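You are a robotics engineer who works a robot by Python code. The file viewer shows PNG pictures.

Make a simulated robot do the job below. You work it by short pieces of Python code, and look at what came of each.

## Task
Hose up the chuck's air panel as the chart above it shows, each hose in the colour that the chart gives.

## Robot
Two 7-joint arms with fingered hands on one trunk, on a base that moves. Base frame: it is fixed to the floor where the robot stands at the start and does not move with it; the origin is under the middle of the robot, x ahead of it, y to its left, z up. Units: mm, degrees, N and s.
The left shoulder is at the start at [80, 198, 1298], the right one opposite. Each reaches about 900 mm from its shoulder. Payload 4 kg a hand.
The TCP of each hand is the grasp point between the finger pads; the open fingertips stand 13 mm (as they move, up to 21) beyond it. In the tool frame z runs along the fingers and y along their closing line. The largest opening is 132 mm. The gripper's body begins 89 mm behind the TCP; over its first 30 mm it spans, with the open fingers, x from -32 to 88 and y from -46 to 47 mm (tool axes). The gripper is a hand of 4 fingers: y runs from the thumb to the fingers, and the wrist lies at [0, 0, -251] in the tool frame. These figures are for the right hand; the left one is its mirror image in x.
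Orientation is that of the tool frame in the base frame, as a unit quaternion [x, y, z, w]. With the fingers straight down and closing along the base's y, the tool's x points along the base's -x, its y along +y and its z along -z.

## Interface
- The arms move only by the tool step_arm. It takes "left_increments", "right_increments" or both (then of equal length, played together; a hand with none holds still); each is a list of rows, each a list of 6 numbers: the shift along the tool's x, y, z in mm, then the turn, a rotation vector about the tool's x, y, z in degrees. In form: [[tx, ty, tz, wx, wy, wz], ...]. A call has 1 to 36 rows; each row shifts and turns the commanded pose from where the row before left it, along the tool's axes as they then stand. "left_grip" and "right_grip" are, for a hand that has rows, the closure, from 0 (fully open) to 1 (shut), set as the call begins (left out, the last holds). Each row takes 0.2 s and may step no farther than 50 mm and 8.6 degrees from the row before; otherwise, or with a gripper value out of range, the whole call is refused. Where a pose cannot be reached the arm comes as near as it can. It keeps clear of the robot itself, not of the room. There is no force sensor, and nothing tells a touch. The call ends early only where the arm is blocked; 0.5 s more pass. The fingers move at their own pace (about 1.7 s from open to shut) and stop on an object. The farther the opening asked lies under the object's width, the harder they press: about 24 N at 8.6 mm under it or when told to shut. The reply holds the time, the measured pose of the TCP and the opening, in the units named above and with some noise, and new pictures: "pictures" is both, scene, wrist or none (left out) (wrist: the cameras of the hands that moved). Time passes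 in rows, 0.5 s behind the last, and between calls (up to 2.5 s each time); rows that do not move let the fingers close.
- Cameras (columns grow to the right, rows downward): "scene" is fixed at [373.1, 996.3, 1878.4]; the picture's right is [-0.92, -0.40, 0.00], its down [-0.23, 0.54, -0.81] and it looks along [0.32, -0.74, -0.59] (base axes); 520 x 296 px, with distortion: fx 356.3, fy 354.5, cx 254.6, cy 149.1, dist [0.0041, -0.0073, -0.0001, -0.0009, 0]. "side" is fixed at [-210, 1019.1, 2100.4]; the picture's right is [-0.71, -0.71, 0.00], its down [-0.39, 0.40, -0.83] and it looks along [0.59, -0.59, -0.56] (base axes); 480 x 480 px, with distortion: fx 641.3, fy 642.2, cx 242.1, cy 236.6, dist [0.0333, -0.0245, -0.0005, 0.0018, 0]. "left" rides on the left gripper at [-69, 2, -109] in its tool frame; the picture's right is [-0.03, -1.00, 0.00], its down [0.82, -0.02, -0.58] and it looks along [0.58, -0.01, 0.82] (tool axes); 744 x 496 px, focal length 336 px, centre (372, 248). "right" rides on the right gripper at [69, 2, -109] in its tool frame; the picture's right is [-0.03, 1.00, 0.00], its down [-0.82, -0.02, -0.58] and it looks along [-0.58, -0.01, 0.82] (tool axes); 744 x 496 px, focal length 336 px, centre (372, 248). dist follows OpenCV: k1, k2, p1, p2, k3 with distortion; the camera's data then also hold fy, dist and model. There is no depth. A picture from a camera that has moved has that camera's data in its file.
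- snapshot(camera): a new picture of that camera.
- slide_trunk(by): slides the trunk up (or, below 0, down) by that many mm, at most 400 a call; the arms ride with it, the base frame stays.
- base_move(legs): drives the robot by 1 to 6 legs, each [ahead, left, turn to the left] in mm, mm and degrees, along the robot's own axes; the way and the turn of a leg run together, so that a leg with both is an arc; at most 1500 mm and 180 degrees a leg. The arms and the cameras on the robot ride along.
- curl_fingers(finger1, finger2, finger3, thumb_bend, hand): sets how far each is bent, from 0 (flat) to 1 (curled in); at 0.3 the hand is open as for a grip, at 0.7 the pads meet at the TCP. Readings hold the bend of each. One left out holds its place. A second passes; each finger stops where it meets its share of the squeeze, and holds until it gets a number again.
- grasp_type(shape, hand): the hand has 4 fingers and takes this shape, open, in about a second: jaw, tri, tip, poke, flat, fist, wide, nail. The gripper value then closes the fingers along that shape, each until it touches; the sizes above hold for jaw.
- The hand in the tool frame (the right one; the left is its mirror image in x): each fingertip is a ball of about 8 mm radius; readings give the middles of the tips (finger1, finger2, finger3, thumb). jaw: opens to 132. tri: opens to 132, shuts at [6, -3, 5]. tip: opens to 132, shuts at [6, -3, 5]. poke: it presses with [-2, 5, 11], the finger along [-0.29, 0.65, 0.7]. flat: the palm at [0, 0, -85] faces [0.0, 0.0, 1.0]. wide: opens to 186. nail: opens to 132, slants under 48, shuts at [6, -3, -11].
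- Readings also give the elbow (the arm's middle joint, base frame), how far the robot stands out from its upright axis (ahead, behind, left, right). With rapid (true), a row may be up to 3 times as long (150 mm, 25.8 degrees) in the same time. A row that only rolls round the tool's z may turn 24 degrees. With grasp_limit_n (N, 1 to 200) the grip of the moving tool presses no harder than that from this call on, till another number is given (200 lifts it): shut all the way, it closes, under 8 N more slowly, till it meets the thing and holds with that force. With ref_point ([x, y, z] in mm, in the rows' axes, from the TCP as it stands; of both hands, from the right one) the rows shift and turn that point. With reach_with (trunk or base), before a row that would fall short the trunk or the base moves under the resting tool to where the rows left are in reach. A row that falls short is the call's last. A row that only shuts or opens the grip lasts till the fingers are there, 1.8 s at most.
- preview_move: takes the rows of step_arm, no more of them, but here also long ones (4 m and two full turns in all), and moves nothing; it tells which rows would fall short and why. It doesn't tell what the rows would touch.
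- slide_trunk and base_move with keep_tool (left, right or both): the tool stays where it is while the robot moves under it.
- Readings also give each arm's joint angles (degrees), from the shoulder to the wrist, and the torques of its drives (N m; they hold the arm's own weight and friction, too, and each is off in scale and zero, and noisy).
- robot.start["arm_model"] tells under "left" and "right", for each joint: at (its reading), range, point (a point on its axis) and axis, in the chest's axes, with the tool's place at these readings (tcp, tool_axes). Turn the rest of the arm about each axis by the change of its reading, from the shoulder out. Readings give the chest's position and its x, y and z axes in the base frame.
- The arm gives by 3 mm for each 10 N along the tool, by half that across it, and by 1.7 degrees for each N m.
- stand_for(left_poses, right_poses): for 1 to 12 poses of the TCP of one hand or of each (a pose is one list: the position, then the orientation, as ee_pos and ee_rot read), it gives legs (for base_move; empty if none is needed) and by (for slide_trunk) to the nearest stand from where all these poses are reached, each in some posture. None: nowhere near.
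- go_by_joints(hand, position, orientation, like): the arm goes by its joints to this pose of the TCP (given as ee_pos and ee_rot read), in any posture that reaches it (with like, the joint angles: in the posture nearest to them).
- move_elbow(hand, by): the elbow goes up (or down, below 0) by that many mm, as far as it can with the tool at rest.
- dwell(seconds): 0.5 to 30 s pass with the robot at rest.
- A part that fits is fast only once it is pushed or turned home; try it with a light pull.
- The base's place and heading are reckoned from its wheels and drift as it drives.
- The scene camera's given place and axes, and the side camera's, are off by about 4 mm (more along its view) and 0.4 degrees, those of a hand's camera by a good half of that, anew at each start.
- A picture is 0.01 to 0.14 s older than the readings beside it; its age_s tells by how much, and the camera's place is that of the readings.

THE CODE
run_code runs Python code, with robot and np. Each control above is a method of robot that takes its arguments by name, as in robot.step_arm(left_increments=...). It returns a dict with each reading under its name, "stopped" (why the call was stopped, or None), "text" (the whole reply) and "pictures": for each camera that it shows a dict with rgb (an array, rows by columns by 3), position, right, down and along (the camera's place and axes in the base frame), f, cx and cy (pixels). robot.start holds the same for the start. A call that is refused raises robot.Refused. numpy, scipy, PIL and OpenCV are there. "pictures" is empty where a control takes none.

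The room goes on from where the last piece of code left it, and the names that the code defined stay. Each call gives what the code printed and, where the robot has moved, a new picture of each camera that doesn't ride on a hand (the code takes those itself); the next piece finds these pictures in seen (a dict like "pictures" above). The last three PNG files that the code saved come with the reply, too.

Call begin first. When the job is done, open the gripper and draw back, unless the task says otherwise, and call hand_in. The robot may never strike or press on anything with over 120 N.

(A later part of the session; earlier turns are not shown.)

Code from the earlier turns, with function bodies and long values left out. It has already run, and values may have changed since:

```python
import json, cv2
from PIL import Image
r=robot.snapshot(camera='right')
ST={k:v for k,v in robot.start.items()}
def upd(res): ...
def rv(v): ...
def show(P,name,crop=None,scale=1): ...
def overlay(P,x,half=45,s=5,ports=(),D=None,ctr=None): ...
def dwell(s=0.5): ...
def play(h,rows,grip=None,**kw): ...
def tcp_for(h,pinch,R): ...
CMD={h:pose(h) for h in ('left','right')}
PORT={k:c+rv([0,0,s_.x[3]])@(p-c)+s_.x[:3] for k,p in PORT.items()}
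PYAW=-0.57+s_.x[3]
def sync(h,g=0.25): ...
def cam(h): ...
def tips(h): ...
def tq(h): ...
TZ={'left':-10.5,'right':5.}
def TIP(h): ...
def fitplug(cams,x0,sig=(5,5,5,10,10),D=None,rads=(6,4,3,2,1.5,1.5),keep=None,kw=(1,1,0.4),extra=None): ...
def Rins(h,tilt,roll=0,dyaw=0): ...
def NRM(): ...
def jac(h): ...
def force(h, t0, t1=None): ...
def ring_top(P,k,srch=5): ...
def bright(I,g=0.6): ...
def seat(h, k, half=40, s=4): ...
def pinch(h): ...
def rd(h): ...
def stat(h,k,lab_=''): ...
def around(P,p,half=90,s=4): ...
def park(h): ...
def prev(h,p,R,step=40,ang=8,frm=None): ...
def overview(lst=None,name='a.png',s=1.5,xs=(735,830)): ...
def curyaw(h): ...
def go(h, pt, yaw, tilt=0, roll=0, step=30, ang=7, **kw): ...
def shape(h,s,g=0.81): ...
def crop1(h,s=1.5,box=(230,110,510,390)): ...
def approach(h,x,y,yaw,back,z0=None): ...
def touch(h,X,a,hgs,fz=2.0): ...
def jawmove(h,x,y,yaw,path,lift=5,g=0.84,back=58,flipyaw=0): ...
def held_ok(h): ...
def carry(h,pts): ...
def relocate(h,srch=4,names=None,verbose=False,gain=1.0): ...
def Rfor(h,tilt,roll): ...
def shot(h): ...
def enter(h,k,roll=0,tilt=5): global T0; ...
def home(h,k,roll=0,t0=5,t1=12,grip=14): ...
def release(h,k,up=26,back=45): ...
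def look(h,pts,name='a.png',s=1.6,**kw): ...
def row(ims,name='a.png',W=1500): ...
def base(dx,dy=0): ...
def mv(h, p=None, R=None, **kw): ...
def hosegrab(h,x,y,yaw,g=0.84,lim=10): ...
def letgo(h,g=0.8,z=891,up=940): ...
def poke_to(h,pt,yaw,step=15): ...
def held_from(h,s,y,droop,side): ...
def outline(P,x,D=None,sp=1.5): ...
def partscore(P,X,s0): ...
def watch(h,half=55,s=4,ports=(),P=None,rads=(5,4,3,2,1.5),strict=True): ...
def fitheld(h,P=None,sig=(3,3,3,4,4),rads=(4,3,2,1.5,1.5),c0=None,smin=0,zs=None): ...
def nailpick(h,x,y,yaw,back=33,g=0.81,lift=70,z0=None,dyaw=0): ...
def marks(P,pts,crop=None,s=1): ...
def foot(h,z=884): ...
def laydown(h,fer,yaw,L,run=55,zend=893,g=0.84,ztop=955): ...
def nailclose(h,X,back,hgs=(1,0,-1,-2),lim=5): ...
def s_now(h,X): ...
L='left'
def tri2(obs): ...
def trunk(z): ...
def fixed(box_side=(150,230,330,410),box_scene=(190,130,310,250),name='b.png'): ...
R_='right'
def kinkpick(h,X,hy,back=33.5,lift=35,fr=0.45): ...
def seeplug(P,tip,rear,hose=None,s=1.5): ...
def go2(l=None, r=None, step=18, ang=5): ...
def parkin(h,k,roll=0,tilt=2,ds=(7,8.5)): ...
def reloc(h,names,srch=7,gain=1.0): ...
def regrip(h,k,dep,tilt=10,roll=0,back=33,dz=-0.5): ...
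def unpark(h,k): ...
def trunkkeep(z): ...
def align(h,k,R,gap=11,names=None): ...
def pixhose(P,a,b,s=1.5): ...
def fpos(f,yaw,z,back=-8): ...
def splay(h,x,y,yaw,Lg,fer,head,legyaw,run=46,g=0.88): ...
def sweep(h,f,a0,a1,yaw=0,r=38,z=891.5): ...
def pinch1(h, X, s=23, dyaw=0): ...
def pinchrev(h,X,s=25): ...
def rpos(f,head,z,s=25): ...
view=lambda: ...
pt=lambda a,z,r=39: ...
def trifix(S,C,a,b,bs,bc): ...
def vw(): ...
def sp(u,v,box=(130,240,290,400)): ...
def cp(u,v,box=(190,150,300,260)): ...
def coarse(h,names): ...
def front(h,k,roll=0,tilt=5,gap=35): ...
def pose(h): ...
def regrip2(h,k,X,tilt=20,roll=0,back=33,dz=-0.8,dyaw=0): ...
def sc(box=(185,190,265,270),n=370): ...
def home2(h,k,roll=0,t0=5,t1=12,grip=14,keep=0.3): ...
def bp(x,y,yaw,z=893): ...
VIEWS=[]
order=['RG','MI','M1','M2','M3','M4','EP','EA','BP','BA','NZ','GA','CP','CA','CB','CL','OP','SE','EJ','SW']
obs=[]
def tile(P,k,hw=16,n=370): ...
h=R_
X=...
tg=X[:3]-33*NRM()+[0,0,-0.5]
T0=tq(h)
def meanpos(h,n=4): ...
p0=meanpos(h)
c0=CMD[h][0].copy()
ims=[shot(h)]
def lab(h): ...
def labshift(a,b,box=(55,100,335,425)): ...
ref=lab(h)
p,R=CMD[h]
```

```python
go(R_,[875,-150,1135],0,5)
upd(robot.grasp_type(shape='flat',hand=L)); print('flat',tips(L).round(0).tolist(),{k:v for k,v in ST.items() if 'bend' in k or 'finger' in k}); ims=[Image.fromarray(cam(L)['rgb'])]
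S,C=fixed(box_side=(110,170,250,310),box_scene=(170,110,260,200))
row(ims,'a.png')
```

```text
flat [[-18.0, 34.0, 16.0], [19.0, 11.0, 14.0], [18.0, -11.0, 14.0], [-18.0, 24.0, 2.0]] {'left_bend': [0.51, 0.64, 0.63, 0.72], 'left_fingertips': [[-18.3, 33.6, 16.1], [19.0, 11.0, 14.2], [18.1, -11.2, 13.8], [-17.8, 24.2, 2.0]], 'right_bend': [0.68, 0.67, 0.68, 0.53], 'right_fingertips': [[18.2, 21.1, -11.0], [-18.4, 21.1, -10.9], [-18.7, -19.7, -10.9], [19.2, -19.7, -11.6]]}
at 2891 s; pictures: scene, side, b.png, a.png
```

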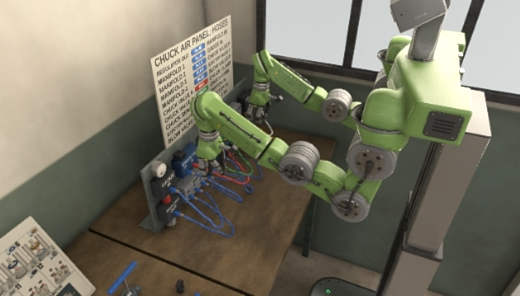

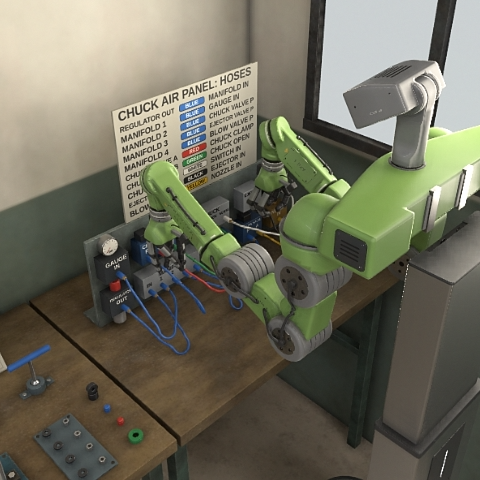

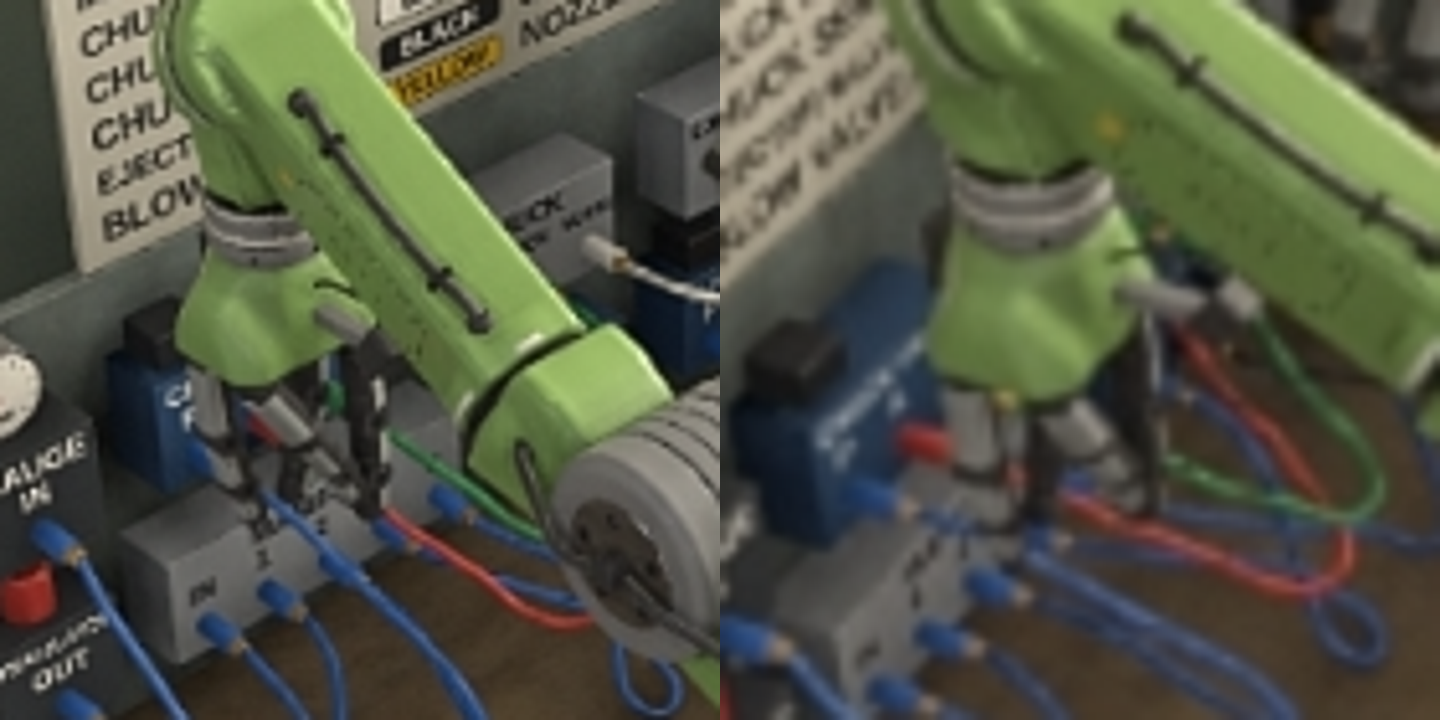

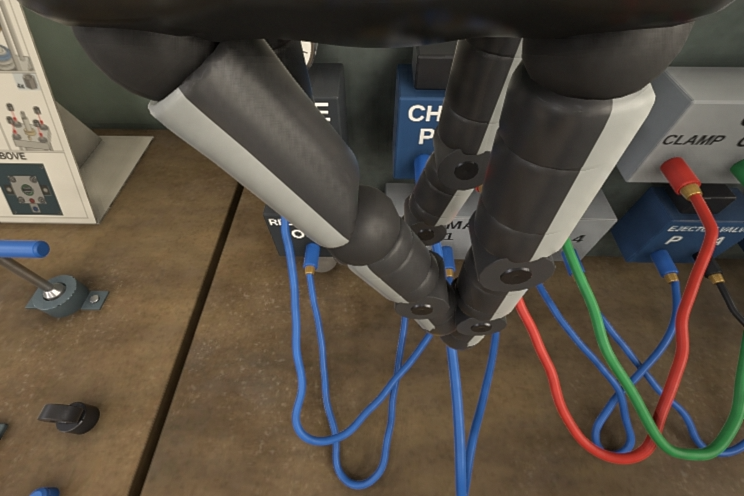

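```python
ks=order; nv=len(VIEWS)
A=[];b=[]
for i,k,d,q in obs:
    r=np.zeros(2*nv+len(ks)+1); r[i]=1; r[nv+i]=(PORT[k][1]-VIEWS[i]['position'][1])/300; r[2*nv+ks.index(k)]=1; r[-1]=PORT[k][1]/300
    dist=np.linalg.norm(PORT[k]-VIEWS[i]['position']); w=(q-0.5)*300/dist; A.append(w*r); b.append(w*(d-14))
for i in range(nv): r=np.zeros(len(A[0])); r[nv+i]=0.15; A.append(r); b.append(0)
for j,k in enumerate(ks): r=np.zeros(len(A[0])); r[2*nv+j]=0.01 if k in('M2','SE','CA','CP') else 0.08; A.append(r); b.append(0)
sol=np.linalg.lstsq(np.array(A),np.array(b),rcond=None)[0]; print({k:round(float(sol[2*nv+j]),1) for j,k in enumerate(ks)},sol[-1])
ims=[]
for kw in (dict(finger1=1.0,thumb_bend=1.0),dict(finger1=0.48,thumb_bend=0.48),dict(finger2=0.62,finger3=0.62)):
    upd(robot.curl_fingers(hand=L,**kw)); print(kw,tips(L).round(0).tolist(),ST['left_bend']); ims.append(Image.fromarray(cam(L)['rgb']))
row(ims,'a.png',W=1900)
```

```text
{'RG': 0.7, 'MI': -0.1, 'M1': -0.2, 'M2': -1.6, 'M3': -0.0, 'M4': -0.3, 'EP': -0.3, 'EA': 0.3, 'BP': -0.1, 'BA': -0.7, 'NZ': -0.3, 'GA': -0.5, 'CP': -0.8, 'CA': -0.6, 'CB': -0.0, 'CL': 0.3, 'OP': 0.2, 'SE': -1.6, 'EJ': 0.9, 'SW': 0.1} -1.719039038005316
{'finger1': 1.0, 'thumb_bend': 1.0} [[-18.0, 18.0, 15.0], [18.0, 9.0, 13.0], [18.0, -10.0, 14.0], [-18.0, 9.0, 2.0]] [0.6, 0.64, 0.64, 1.0]
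{'finger1': 0.48, 'thumb_bend': 0.48} [[-18.0, 36.0, 12.0], [18.0, 9.0, 13.0], [18.0, -10.0, 14.0], [-18.0, -24.0, 4.0]] [0.51, 0.64, 0.64, 0.39]
{'finger2': 0.62, 'finger3': 0.62} [[-18.0, 44.0, 4.0], [18.0, 28.0, 12.0], [18.0, -28.0, 13.0], [-18.0, -44.0, 5.0]] [0.48, 0.56, 0.56, 0.48]
at 2895 s; pictures: scene, side, a.png
```

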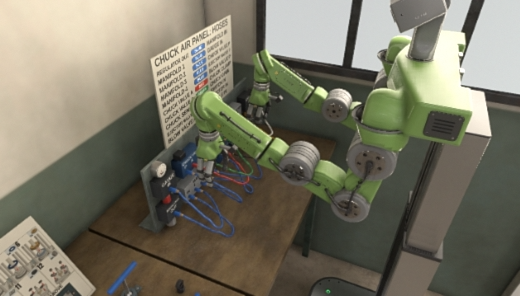

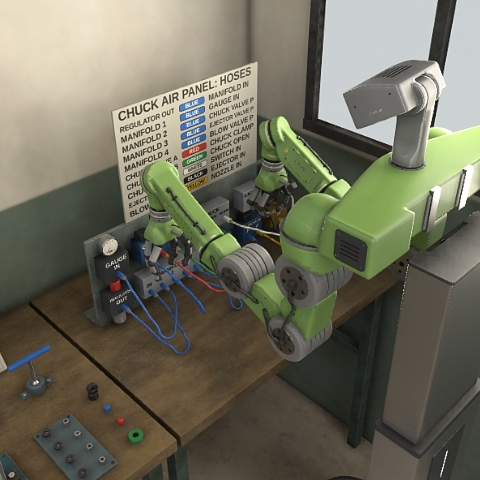

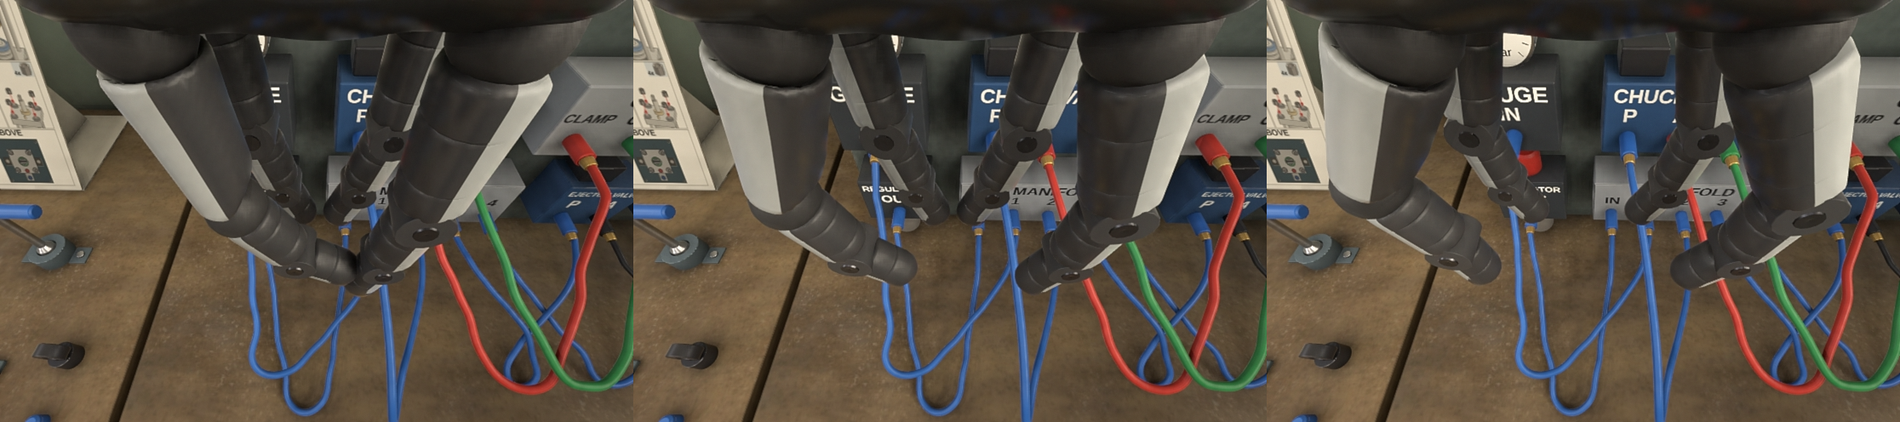

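```python
upd(robot.grasp_type(shape='jaw',hand=L)); TZ[L]=5.
go(L,[860,330,1130],0,0,-5)
h=R_
upd(robot.grasp_type(shape='flat',hand=h)); dwell(1.0); print('flat',tips(h).round(1).tolist())
upd(robot.curl_fingers(hand=h,finger1=1.0,thumb_bend=1.0)); dwell(1.5); print(tips(h).round(1).tolist(),ST['right_bend']); dwell(1.5); print(tips(h).round(1).tolist())
show(cam(h),'a.png')
```

```text
flat [[17.8, 34.3, 16.4], [-18.1, 9.9, 14.0], [-18.3, -8.5, 14.2], [18.7, 24.3, 1.1]]
[[17.6, 17.6, 14.8], [-18.1, 9.9, 14.0], [-18.3, -8.5, 14.2], [18.0, 10.6, -1.2]] [0.6, 0.64, 0.64, 0.94]
[[18.3, 19.1, 15.4], [-18.1, 9.9, 14.0], [-18.3, -8.5, 14.2], [19.3, 13.0, -2.8]]
at 2904 s; pictures: scene, side, a.png
```

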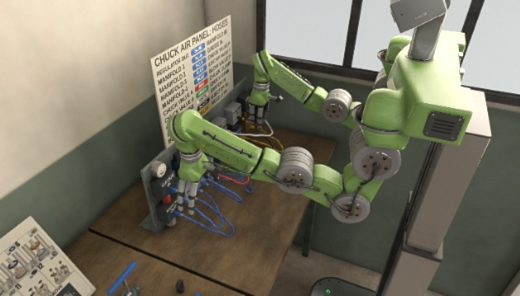

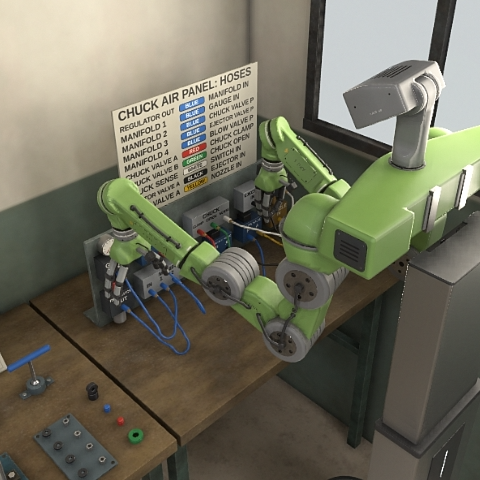

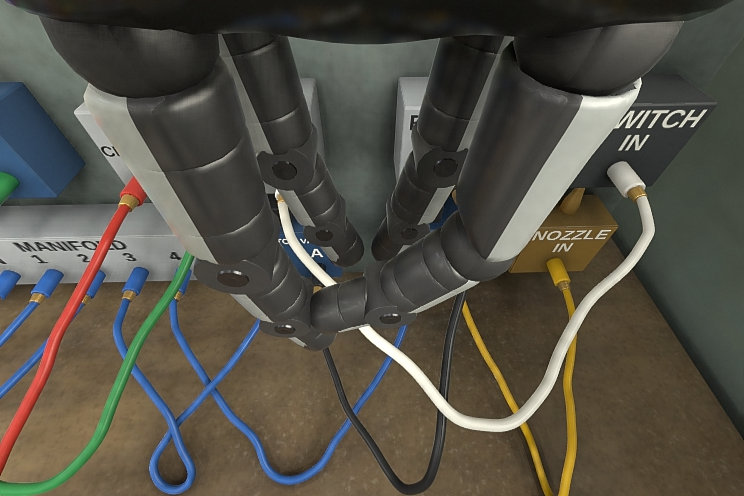

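```python
def fork(h): t=tips(h); return (t[1]+t[2])/2
def fk(h): p,R=pose(h); return p+R@fork(h)
def fork_to(h,pt,R,**kw): kw.setdefault('tol',9); mv(h,np.array(pt)-R@fork(h),R,**kw)
def upv(roll): return rv([0,0,PYAW])@rv([roll,0,0])@np.array([0,0,1.])
def seefit(h,k,P=None):
    P=P or cam(h); X,q=fitplug([P],np.r_[PORT[k]+13*NRM(),PYAW,0],sig=(3,3,.1,1,0.5),keep=lambda ci,P,l,u:l[:,0]<-13,rads=(8,6,4,3,2,1.5)); print(k,'seen at',X[:3]-PORT[k],'q %.2f'%q); return P,X,q
h=R_; k='CP'; R=Rins(h,10,0)
fork_to(h,[880,0,1125],R,step=25); fork_to(h,[890,190,1120],R,step=25); fork_to(h,PORT[k]-55*NRM()+[0,0,30],R,step=12); sync(h,0.5)
P,X,q=seefit(h,k); row([overlay(P,X,56,3,ports=[PORT[k]],ctr=PORT[k]-15*NRM()),Image.fromarray(P['rgb'])],'c.png'); print(tips(h).round(1).tolist())
```

```text
Traceback (most recent call last):
  File "code17", line 38, in edges
    A=lab(P); v=0
  File "code345", line 3, in lab
    return np.array(Image.fromarray(cam(h)['rgb']).convert('L'),np.float32)
                                    ~~~^^^
  File "code28", line 10, in cam
    P=cal(hs(h)); P['given']=P['position'].copy(); p,R=CMD[h]; P['position']=p+R@CIT[h][0]; P['right'],P['down'],P['along']=(R@CIT[h][1]).T; return P
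          ~~^^^
  File "code9", line 6, in hs
    res=robot.snapshot(camera=h); P=flip(res['pictures'][h]); P['hand']=h; P['ee']=pose(h); P['q']=list(ST[h+'_joint angles']); return P
Refused: Expecting value: line 1 column 200001 (char 200000)
at 2910 s; pictures: scene, side
```

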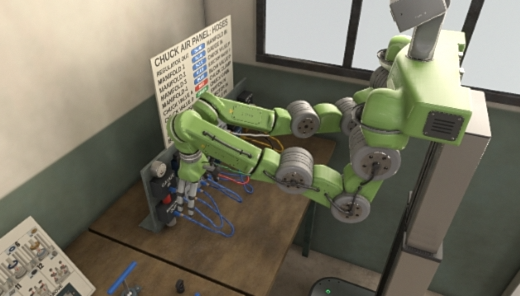

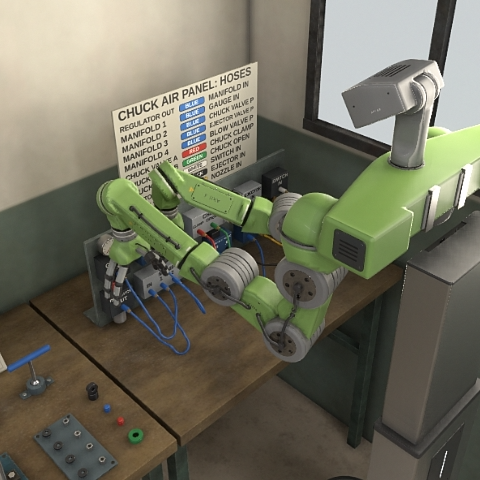

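```python
import linecache, inspect
def lab(P):
    if 'lab' not in P:
        a=cv2.cvtColor(P['rgb'].astype(np.float32)/255,cv2.COLOR_RGB2Lab); a[...,0]*=0.8; P['lab']=cv2.GaussianBlur(a,(0,0),0.6)
    return P['lab']
src=''.join(linecache.cache['code4'][2])
i=src.find('def fk(h,q,all=False):')
print(src[i:i+1500])
```

```text
res=upd(robot.dwell(seconds=0.5)); print(res['te
at 2910 s; pictures: none, as the robot has not moved
```

```python
def forkpos(h): p,R=pose(h); return p+R@fork(h)
j=src.find('def ik(h,p,R,q0')
exec(src[i:j],globals())
print(fk('right',ST['right_joint angles'] if 'right_joint angles' in ST else [0]*7))
print([k for k in ST.keys()])
print(pose(R_), forkpos(R_), tips(R_))
```

```text
(array([ 605.22,  158.62, -254.68]), array([[-0.98,  0.01,  0.18],
       [ 0.01,  1.  , -0.  ],
       [-0.18,  0.  , -0.98]]))
['stopped', 'text', 'time_s', 'left_ee_pos', 'left_ee_rot', 'left_width', 'left_shape', 'left_bend', 'left_fingertips', 'left_joint angles', 'left_joint torques', 'left_elbow', 'right_ee_pos', 'right_ee_rot', 'right_width', 'right_shape', 'right_bend', 'right_fingertips', 'right_joint angles', 'right_joint torques', 'right_elbow', 'trunk travel left (down, up)', 'robot x, y, heading', 'stands out', 'chest position', 'chest axes', 'pictures', 'arm_model', 'left hand out of reach, approached as far as the arm can', "left joints allow a turn about the tool's z of", "right joints allow a turn about the tool's z of", 'right hand out of reach, approached as far as the arm can', 'stopped in row 4 (right hand)']
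(array([ 910.6,  195.4, 1110.4]), array([[-0.99,  0.01,  0.17],
       [ 0.01,  1.  , -0.  ],
       [-0.17,  0.  , -0.99]])) [ 930.95  195.91 1099.63] [[ 18.3  22.1  14.9]
 [-18.1   9.9  14. ]
 [-18.3  -8.5  14.2]
 [ 18.8  15.5  -5.8]]
at 2910 s; pictures: none, as the robot has not moved
```

```python
P,X,q=seefit(R_,'CP')
print(X)
show(P,'a.png',scale=1.8)
I=overlay(P,X,half=60,s=6); I.save('b.png')
PL=cam(L); show(PL,'c.png',scale=1.5)
```

```text
CP seen at [11.11 -0.66 -0.  ] q 0.40
[ 996.83  195.69 1069.6    -0.52    0.04]
at 2910 s; pictures: a.png, b.png, c.png
```

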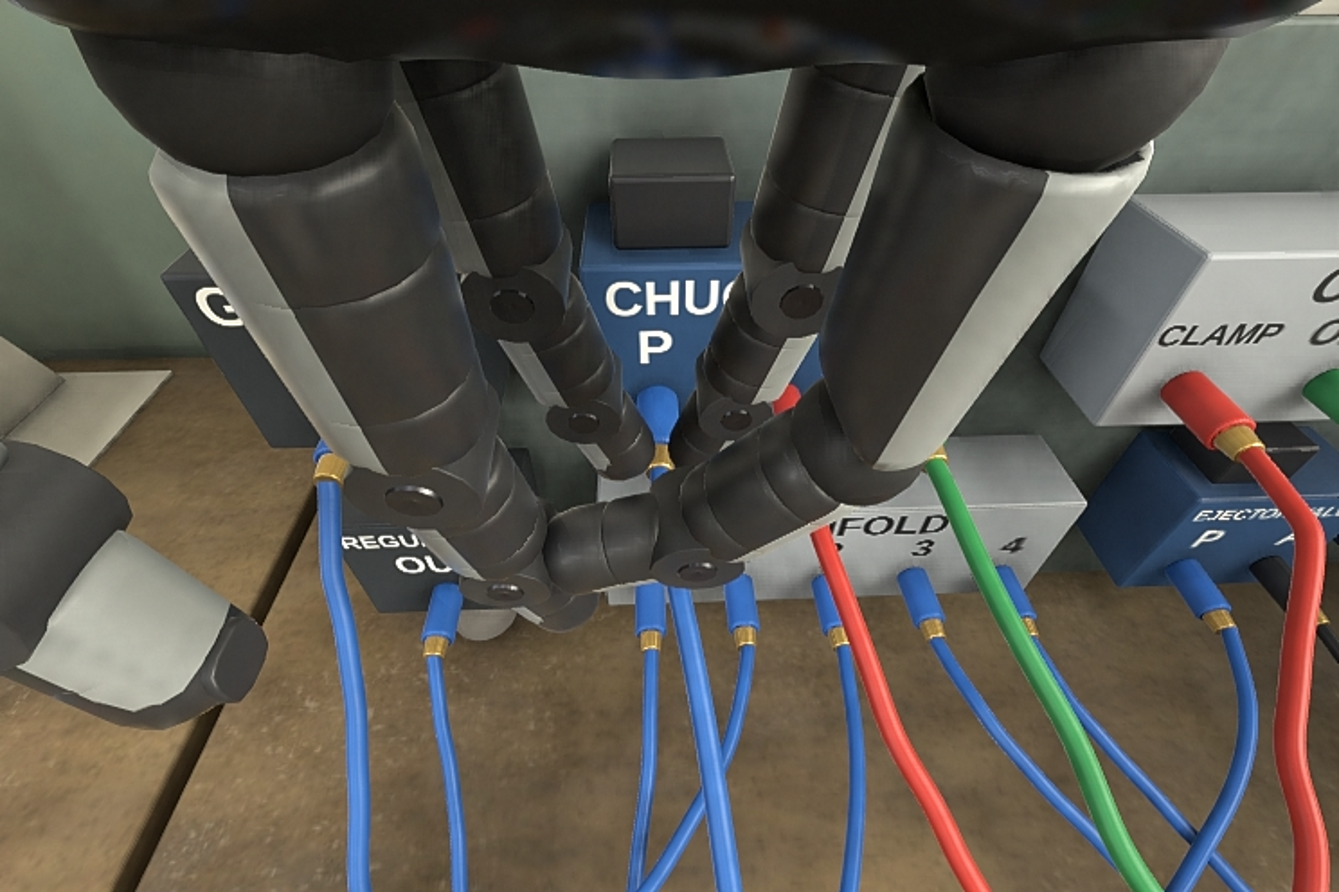

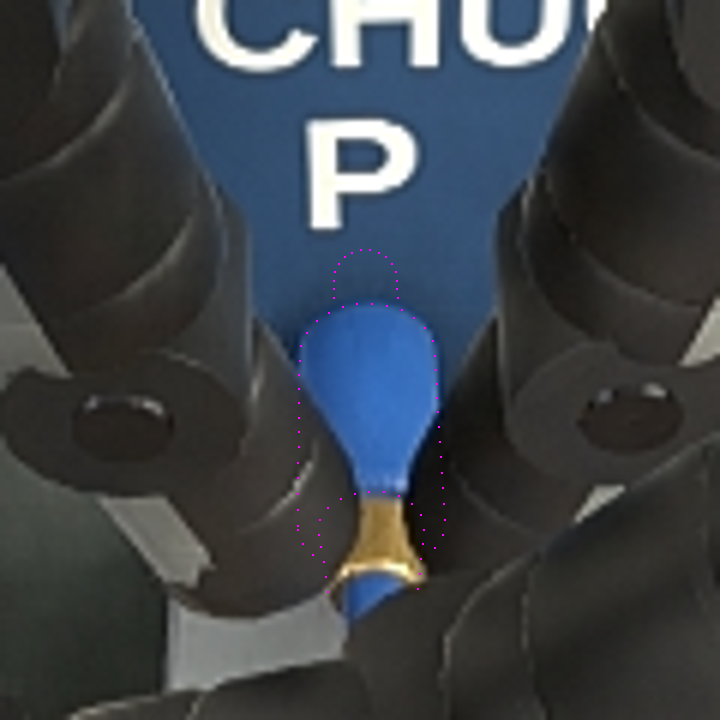

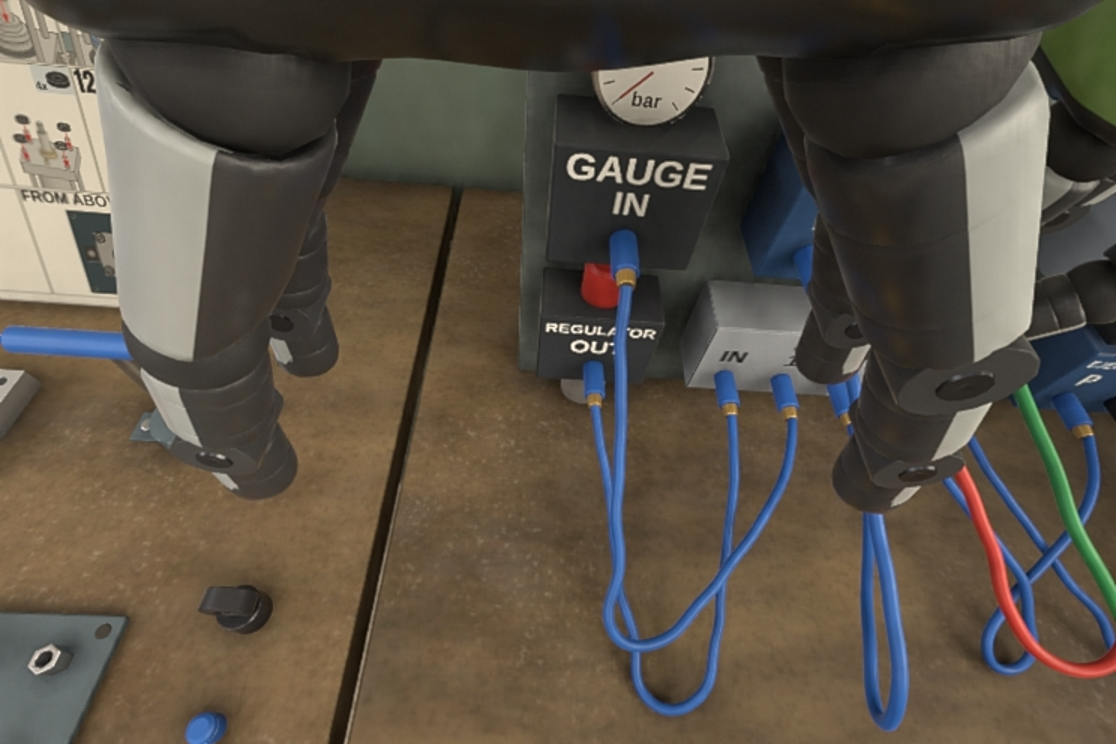

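```python
ks=sorted([k for k in linecache.cache if k.startswith('code') and k[4:].isdigit()],key=lambda k:int(k[4:]))
h=R_; k='CP'; R=Rins(h,10,0)
ax=PORT[k]+[0,-0.6,0]
fork_to(h,ax-37*NRM()+[0,0,20],R,step=8); sync(h,0.5); fork_to(h,ax-37*NRM()+[0,0,16],R,step=8)
T0=tq(h); ims=[crop1(h,1.0)]
for dz in (13,11,9.5,8.5):
    fork_to(h,ax-37*NRM()+[0,0,dz],R,step=3); F=force(h,T0); print(dz,forkpos(h)-ax,F,tips(h)[1:3].round(1).tolist()); ims.append(crop1(h,1.0))
    if F[2]<-5: break
row(ims,'a.png',W=1900)
```

```text
13 [-38.54   1.26  13.26] [-0.72 -0.71  0.46] [[-18.1, 9.9, 14.0], [-18.3, -8.5, 14.2]]
11 [-36.74   1.16  11.36] [-0.35  0.06  0.51] [[-18.1, 9.9, 14.0], [-18.3, -8.5, 14.2]]
9.5 [-38.14   0.66   8.96] [ 0.07  0.21 -0.25] [[-18.1, 9.9, 14.0], [-18.3, -8.5, 14.2]]
8.5 [-38.24   0.46   7.86] [-0.12 -0.32  0.18] [[-18.1, 9.9, 14.0], [-18.3, -8.5, 14.2]]
at 2915 s; pictures: scene, side, a.png
```

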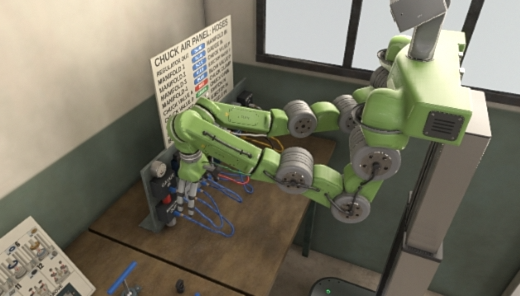

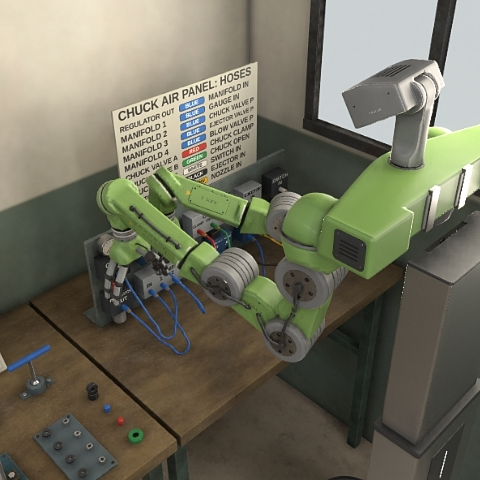

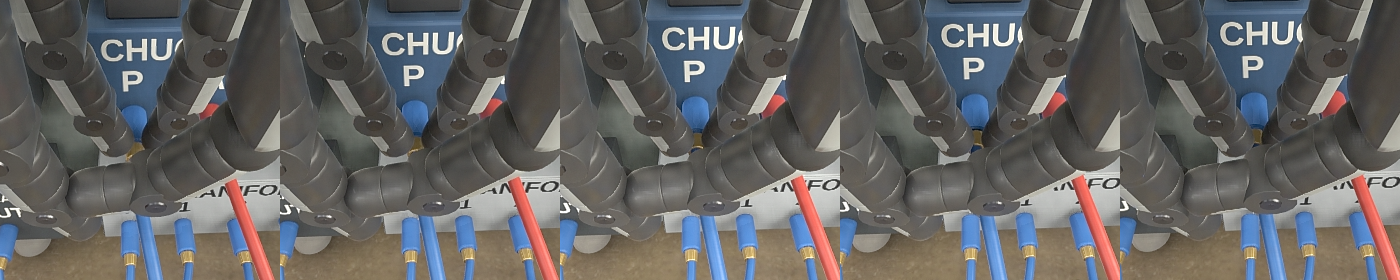

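```python
def meanfork(h,n=3):
    ps=[];ts=[]
    for i in range(n): play(h,[[0]*6]); ps.append(forkpos(h)); ts.append(tq(h))
    return np.mean(ps,0),np.mean(ts,0)
p0,T0=meanfork(h,4); c0=CMD[h][0].copy(); ims=[crop1(h,1.5,(300,170,440,310))]
print(p0-ax)
for d in (2,4,6,7.5,9,10.5,12):
    mv(h,c0+d*NRM(),step=3,tol=20); p,t=meanfork(h,2); F=force(h,T0,t); print('cmd %.1f'%d,p-ax,F,tips(h)[1:3].round(1).tolist()); ims.append(crop1(h,1.5,(300,170,440,310)))
    if np.linalg.norm(F)>10: break
row(ims,'a.png',W=1900)
```

```text
[-38.24   0.56   7.79]
cmd 2.0 [-34.24   0.66   8.06] [-0.38 -0.29  0.07] [[-18.1, 9.9, 14.0], [-18.3, -8.5, 14.2]]
cmd 4.0 [-33.04   1.11   8.11] [ 0.1  -0.28  0.25] [[-18.1, 9.9, 14.0], [-18.3, -8.5, 14.2]]
cmd 6.0 [-31.92  -1.09   7.93] [ 0.45 -0.24  0.26] [[-18.1, 9.9, 14.0], [-17.9, -10.0, 14.0]]
cmd 7.5 [-30.82   1.36   9.48] [1.53 0.1  0.03] [[-18.1, 9.9, 14.0], [-17.9, -10.0, 14.0]]
cmd 9.0 [-27.13   0.26   9.48] [ 0.67 -0.14 -0.67] [[-18.5, 10.0, 14.6], [-18.0, -10.2, 15.0]]
cmd 10.5 [-26.31   0.56   9.37] [ 0.57  0.45 -0.9 ] [[-18.5, 10.0, 14.6], [-18.0, -10.2, 15.0]]
cmd 12.0 [-25.03   0.51   8.13] [ 0.75 -0.35 -0.78] [[-18.5, 10.0, 14.6], [-18.0, -10.2, 15.0]]
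at 2927 s; pictures: scene, side, a.png
```

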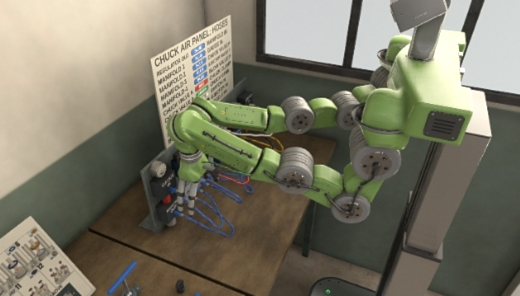

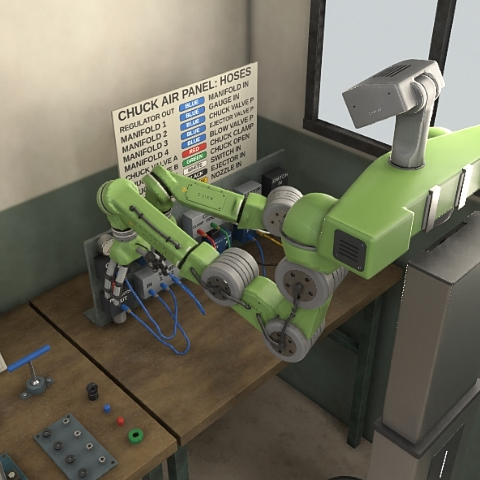

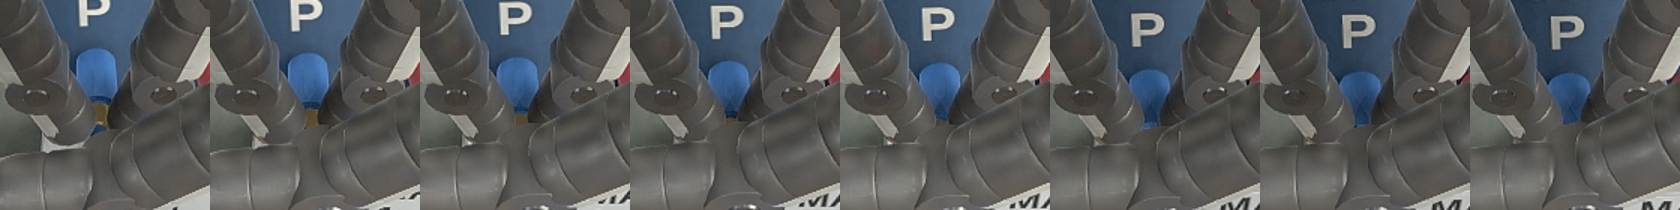

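```python
p,R=CMD[h]; mv(h,p+[0,0,14],step=5,tol=9); mv(h,CMD[h][0]-30*NRM()+[0,0,14],step=10,tol=9); mv(h,CMD[h][0]-30*NRM()+[0,0,14],step=15,tol=9); sync(h,0.4)
print(pose(h)[0])
go(L,[840,400,1135],0,0,0)
shape(h,'jaw',0.81); dwell(1.0); print(tips(h).round(1).tolist(),TIP(h))
show(cam(h),'a.png',scale=1.5)
```

```text
[ 878.4  195.2 1128.4]
[[17.8, 20.7, 5.5], [-17.8, 21.5, 5.6], [-18.5, -19.2, 5.0], [18.8, -20.8, 4.8]] [-18.   0.   5.]
at 2936 s; pictures: scene, side, a.png
```

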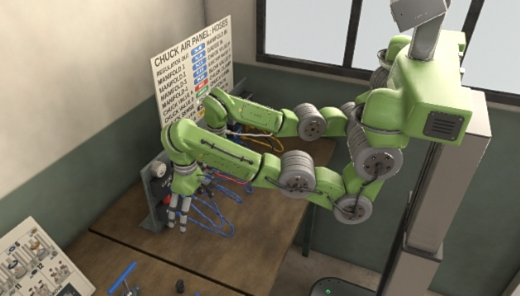

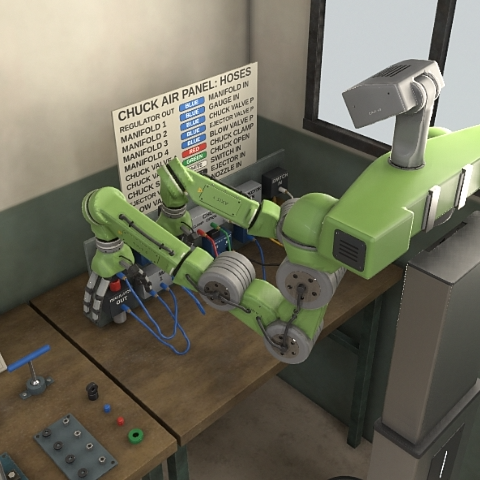

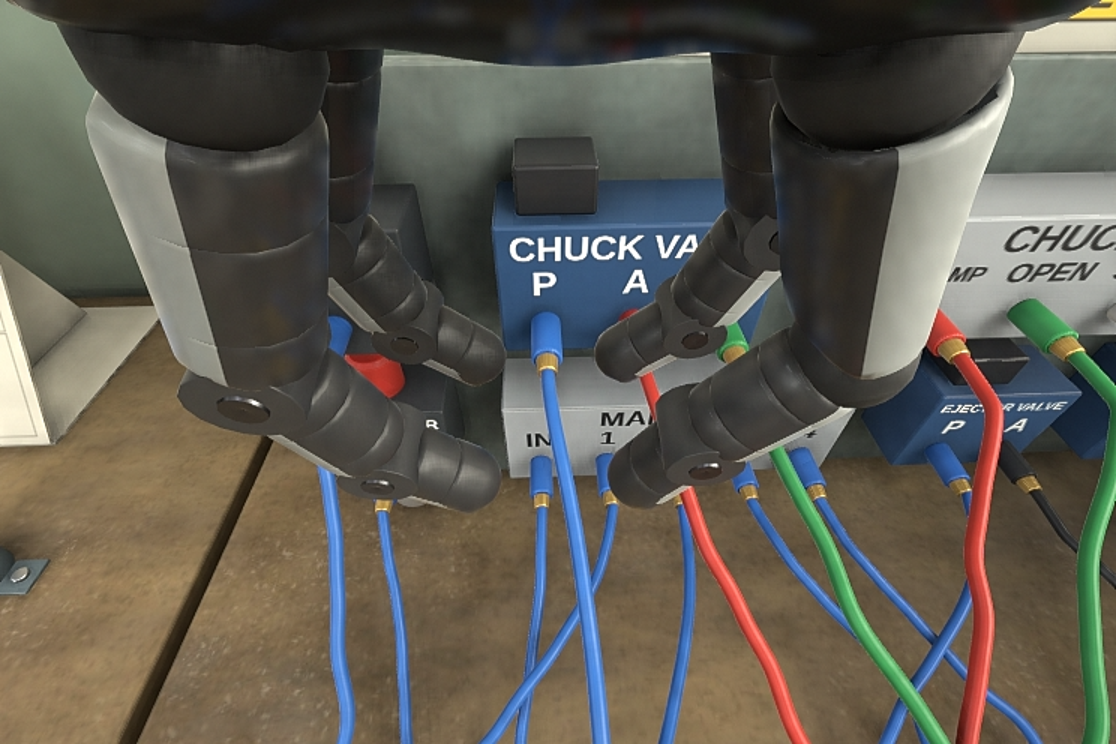

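```python
def meanpt(h,n=3):
    ps=[];ts=[]
    for i in range(n): play(h,[[0]*6]); ps.append(rd(h)); ts.append(tq(h))
    return np.mean(ps,0),np.mean(ts,0)
PR={}
def p_hover(h,k,tilt=9,roll=0,dyaw=0,up=42,back=20,g=0.835):
    R=Rins(h,tilt,roll,dyaw); tg=PORT[k]-20*NRM(); hp=tcp_for(h,tg-R[:,2]*up-back*NRM(),R)
    play(h,[[0]*6],grip=g,grasp_limit_n=20)
    mv(h,hp,R,step=15,tol=9); sync(h,0.5); mv(h,hp,R,tol=9); P,X,q=seefit(h,k); PR.update(h=h,k=k,R=R,hp=hp,P=P,X=X,q=q,g=g)
    return overlay(P,X,56,3,ports=[PORT[k]],ctr=PORT[k]-15*NRM())
def p_down(off=(0,0,0),dist=33):
    h,k,R,X=PR['h'],PR['k'],PR['R'],PR['X']; tg=X[:3]-dist*NRM()+[0,0,-0.5]+np.array(off)
    mv(h,tcp_for(h,tg-R[:,2]*16,R),R,step=8,tol=9); ims=[crop1(h,1.0)]; T=tq(h)
    mv(h,tcp_for(h,tg,R),R,step=5,tol=9); ims.append(crop1(h,1.0)); print('down',force(h,T)); return ims
def p_push(Fmax=13,lim=15,ds=(1.5,3,4.5,6,7.5,9,10.5)):
    h=PR['h']; _,T0=meanpt(h,2); play(h,[[0]*6],grip=1.0,grasp_limit_n=lim); dwell(1.0); p0,t=meanpt(h,4); print('grip',tips(h)[:,1],force(h,T0,t))
    c0=CMD[h][0].copy(); PR.update(c0=c0,T0=T0,p0=p0); ims=[shot(h)]
    for d in ds:
        mv(h,c0+d*NRM(),step=3,tol=20); p,t=meanpt(h,3); F=force(h,T0,t); print('cmd %.1f moved %.1f'%(d,(p-p0)@NRM()),F); ims.append(shot(h))
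        if F[0]>Fmax or np.linalg.norm(F)>Fmax+6: break
    # ease off to a light push, never a pull
    mv(h,c0+max(0,d-0.24*F[0])*NRM(),step=3,tol=20); p,t=meanpt(h,4); print('eased: moved %.1f'%((p-p0)@NRM()),force(h,T0,t))
    return ims
def p_leave():
    h,k=PR['h'],PR['k']; play(h,[[0]*6],grip=PR['g'],grasp_limit_n=20); p,R=CMD[h]; mv(h,p-R[:,2]*22-2*NRM(),step=8,tol=9); mv(h,PR['hp'],PR['R'],step=12,tol=9); P,X,q=seefit(h,k); PR['P2']=P
    return [tile(PR['P'],k,24),tile(P,k,24)]
i0=p_hover(R_,'CP'); ims=p_down(); row([i0]+ims,'a.png')
```

```text
CP seen at [11.21 -1.98  0.  ] q 0.75
down [ 0.99  0.97 -1.73]
at 2941 s; pictures: scene, side, a.png
```

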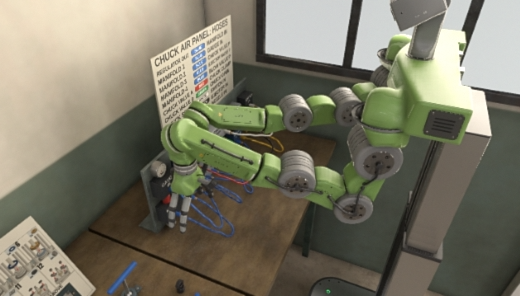

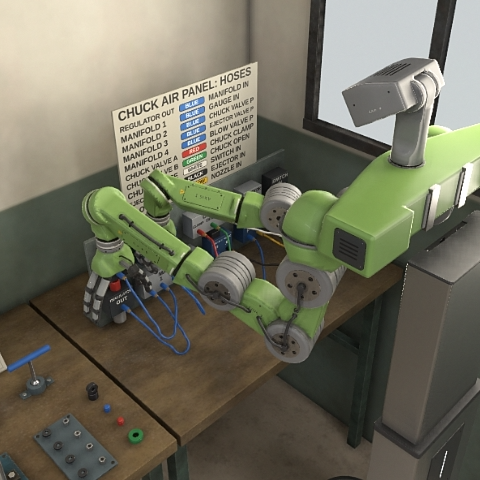

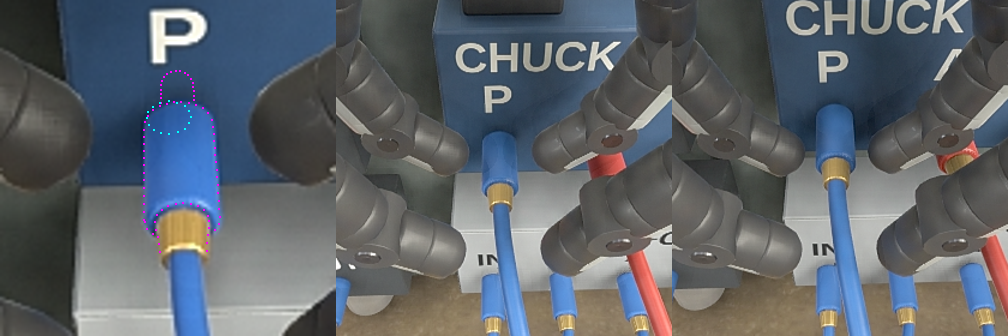

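```python
ims=p_push(); row(ims,'b.png',W=1900)
t=p_leave(); row(t,'a.png')
```

```text
grip [ 10.1  12.9 -11.6  -8.1] [-0.08  1.1  -0.41]
cmd 1.5 moved 0.3 [ 3.23  1.56 -0.71]
cmd 3.0 moved 0.6 [ 6.8   1.87 -0.92]
cmd 4.5 moved 0.6 [10.3   2.14 -1.24]
cmd 6.0 moved 0.9 [13.83  2.08 -2.16]
eased: moved 0.6 [ 7.99  2.1  -1.17]
CP seen at [ 9.67  0.2  -0.  ] q 0.78
at 2956 s; pictures: scene, side, b.png, a.png
```

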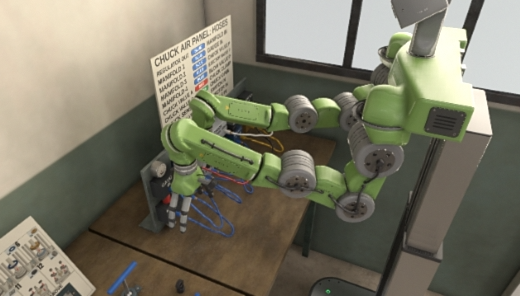

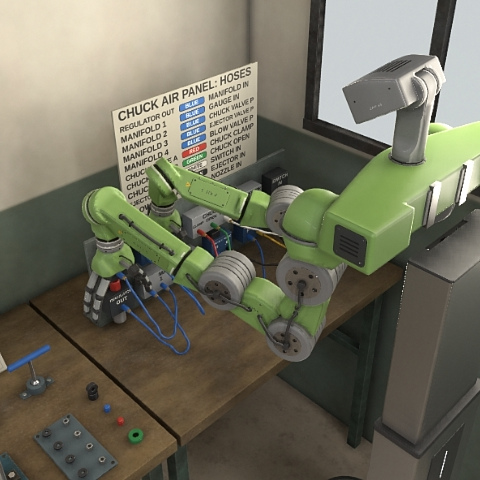

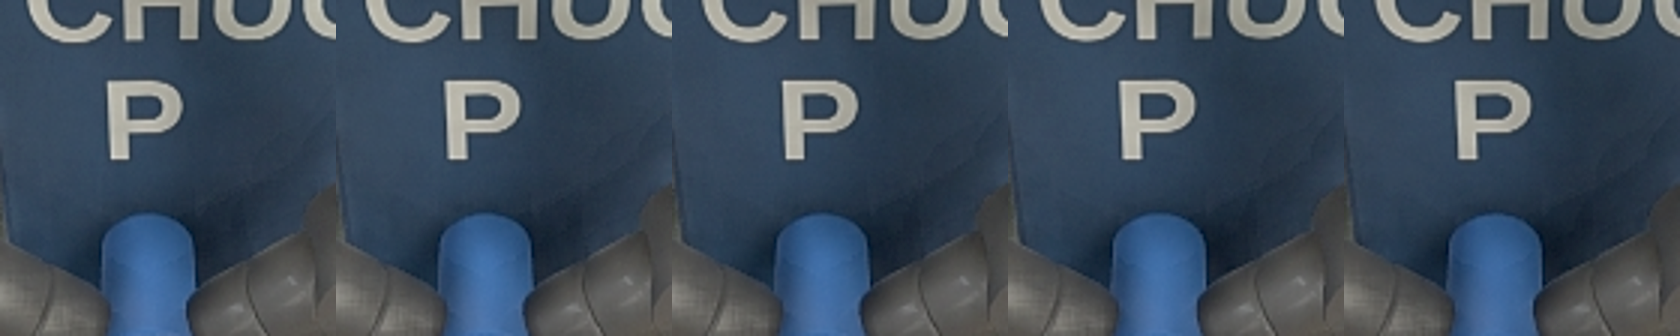

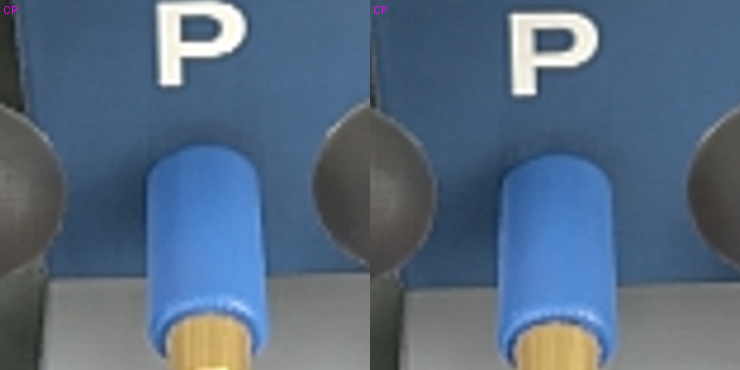

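```python
i0=p_hover(R_,'CA',tilt=7,dyaw=3,g=0.845); ims=p_down(off=(0,0,1.0)); row([i0]+ims,'a.png')
```

```text
CA seen at [11.03  0.18 -0.  ] q 0.79
down [0.5  0.01 0.38]
at 2960 s; pictures: scene, side, a.png
```

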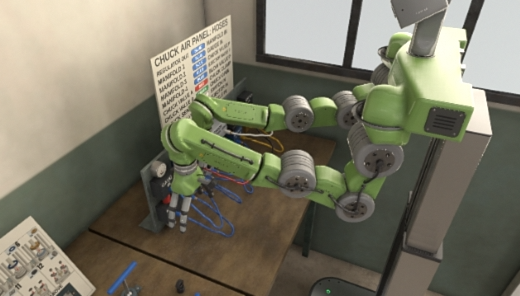

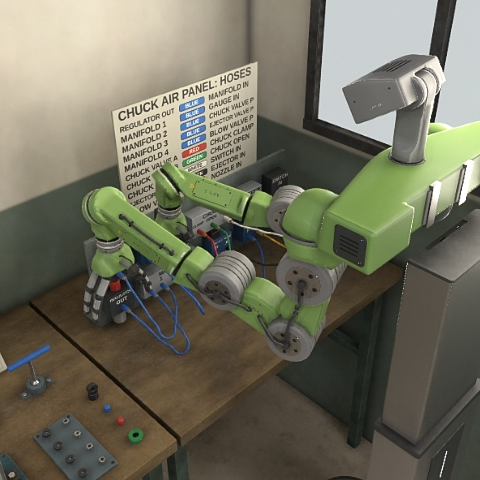

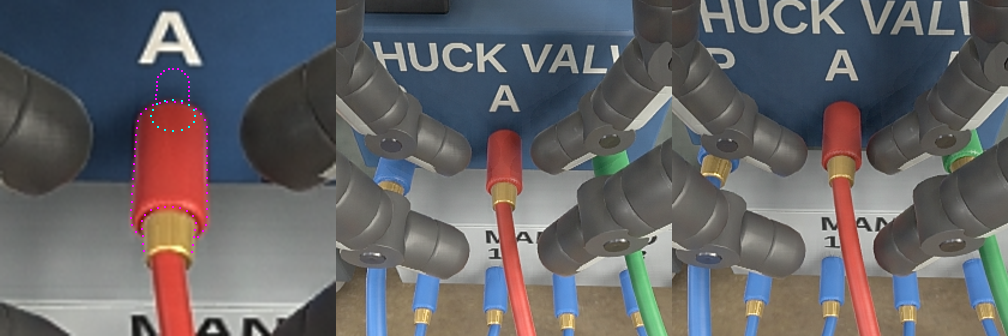

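```python
def p_push(Fmax=13,lim=15,ds=(1.5,3,4.5,6,7.5,9,10.5)):
    h=PR['h']; _,T0=meanpt(h,2); play(h,[[0]*6],grip=1.0,grasp_limit_n=lim); dwell(1.0); p0,t=meanpt(h,4); print('grip',tips(h)[:,1],force(h,T0,t))
    c0=CMD[h][0].copy(); PR.update(c0=c0,T0=T0,p0=p0); ims=[shot(h)]
    for d in ds:
        mv(h,c0+d*NRM(),step=3,tol=20); p,t=meanpt(h,3); F=force(h,T0,t); m=(p-p0)@NRM(); print('cmd %.1f moved %.1f'%(d,m),F); ims.append(shot(h))
        if F[0]>Fmax or np.linalg.norm(F)>Fmax+6: break
    # ease off to a light push, never a pull
    mv(h,c0+(max(0,m)+0.5)*NRM(),step=3,tol=20); p,t=meanpt(h,4); print('eased: moved %.1f'%((p-p0)@NRM()),force(h,T0,t))
    return ims
mv(h,CMD[h][0]+3*NRM()+[0,0,-0.7],tol=9)
ims=p_push(); row(ims,'b.png',W=1900)
t=p_leave(); row(t,'a.png')
```

```text
grip [  7.7   9.7 -14.  -10.1] [-1.46 -0.48  1.05]
cmd 1.5 moved 1.8 [ 3.1   0.7  -0.11]
cmd 3.0 moved 2.0 [5.81 0.49 1.02]
cmd 4.5 moved 2.2 [ 9.18  0.49 -0.  ]
cmd 6.0 moved 2.6 [10.67  0.62 -0.1 ]
cmd 7.5 moved 3.5 [13.5   0.5  -0.76]
eased: moved 3.2 [ 8.16 -0.26 -0.17]
CA seen at [11.4  -0.56 -0.  ] q 0.82
at 2977 s; pictures: scene, side, b.png, a.png
```

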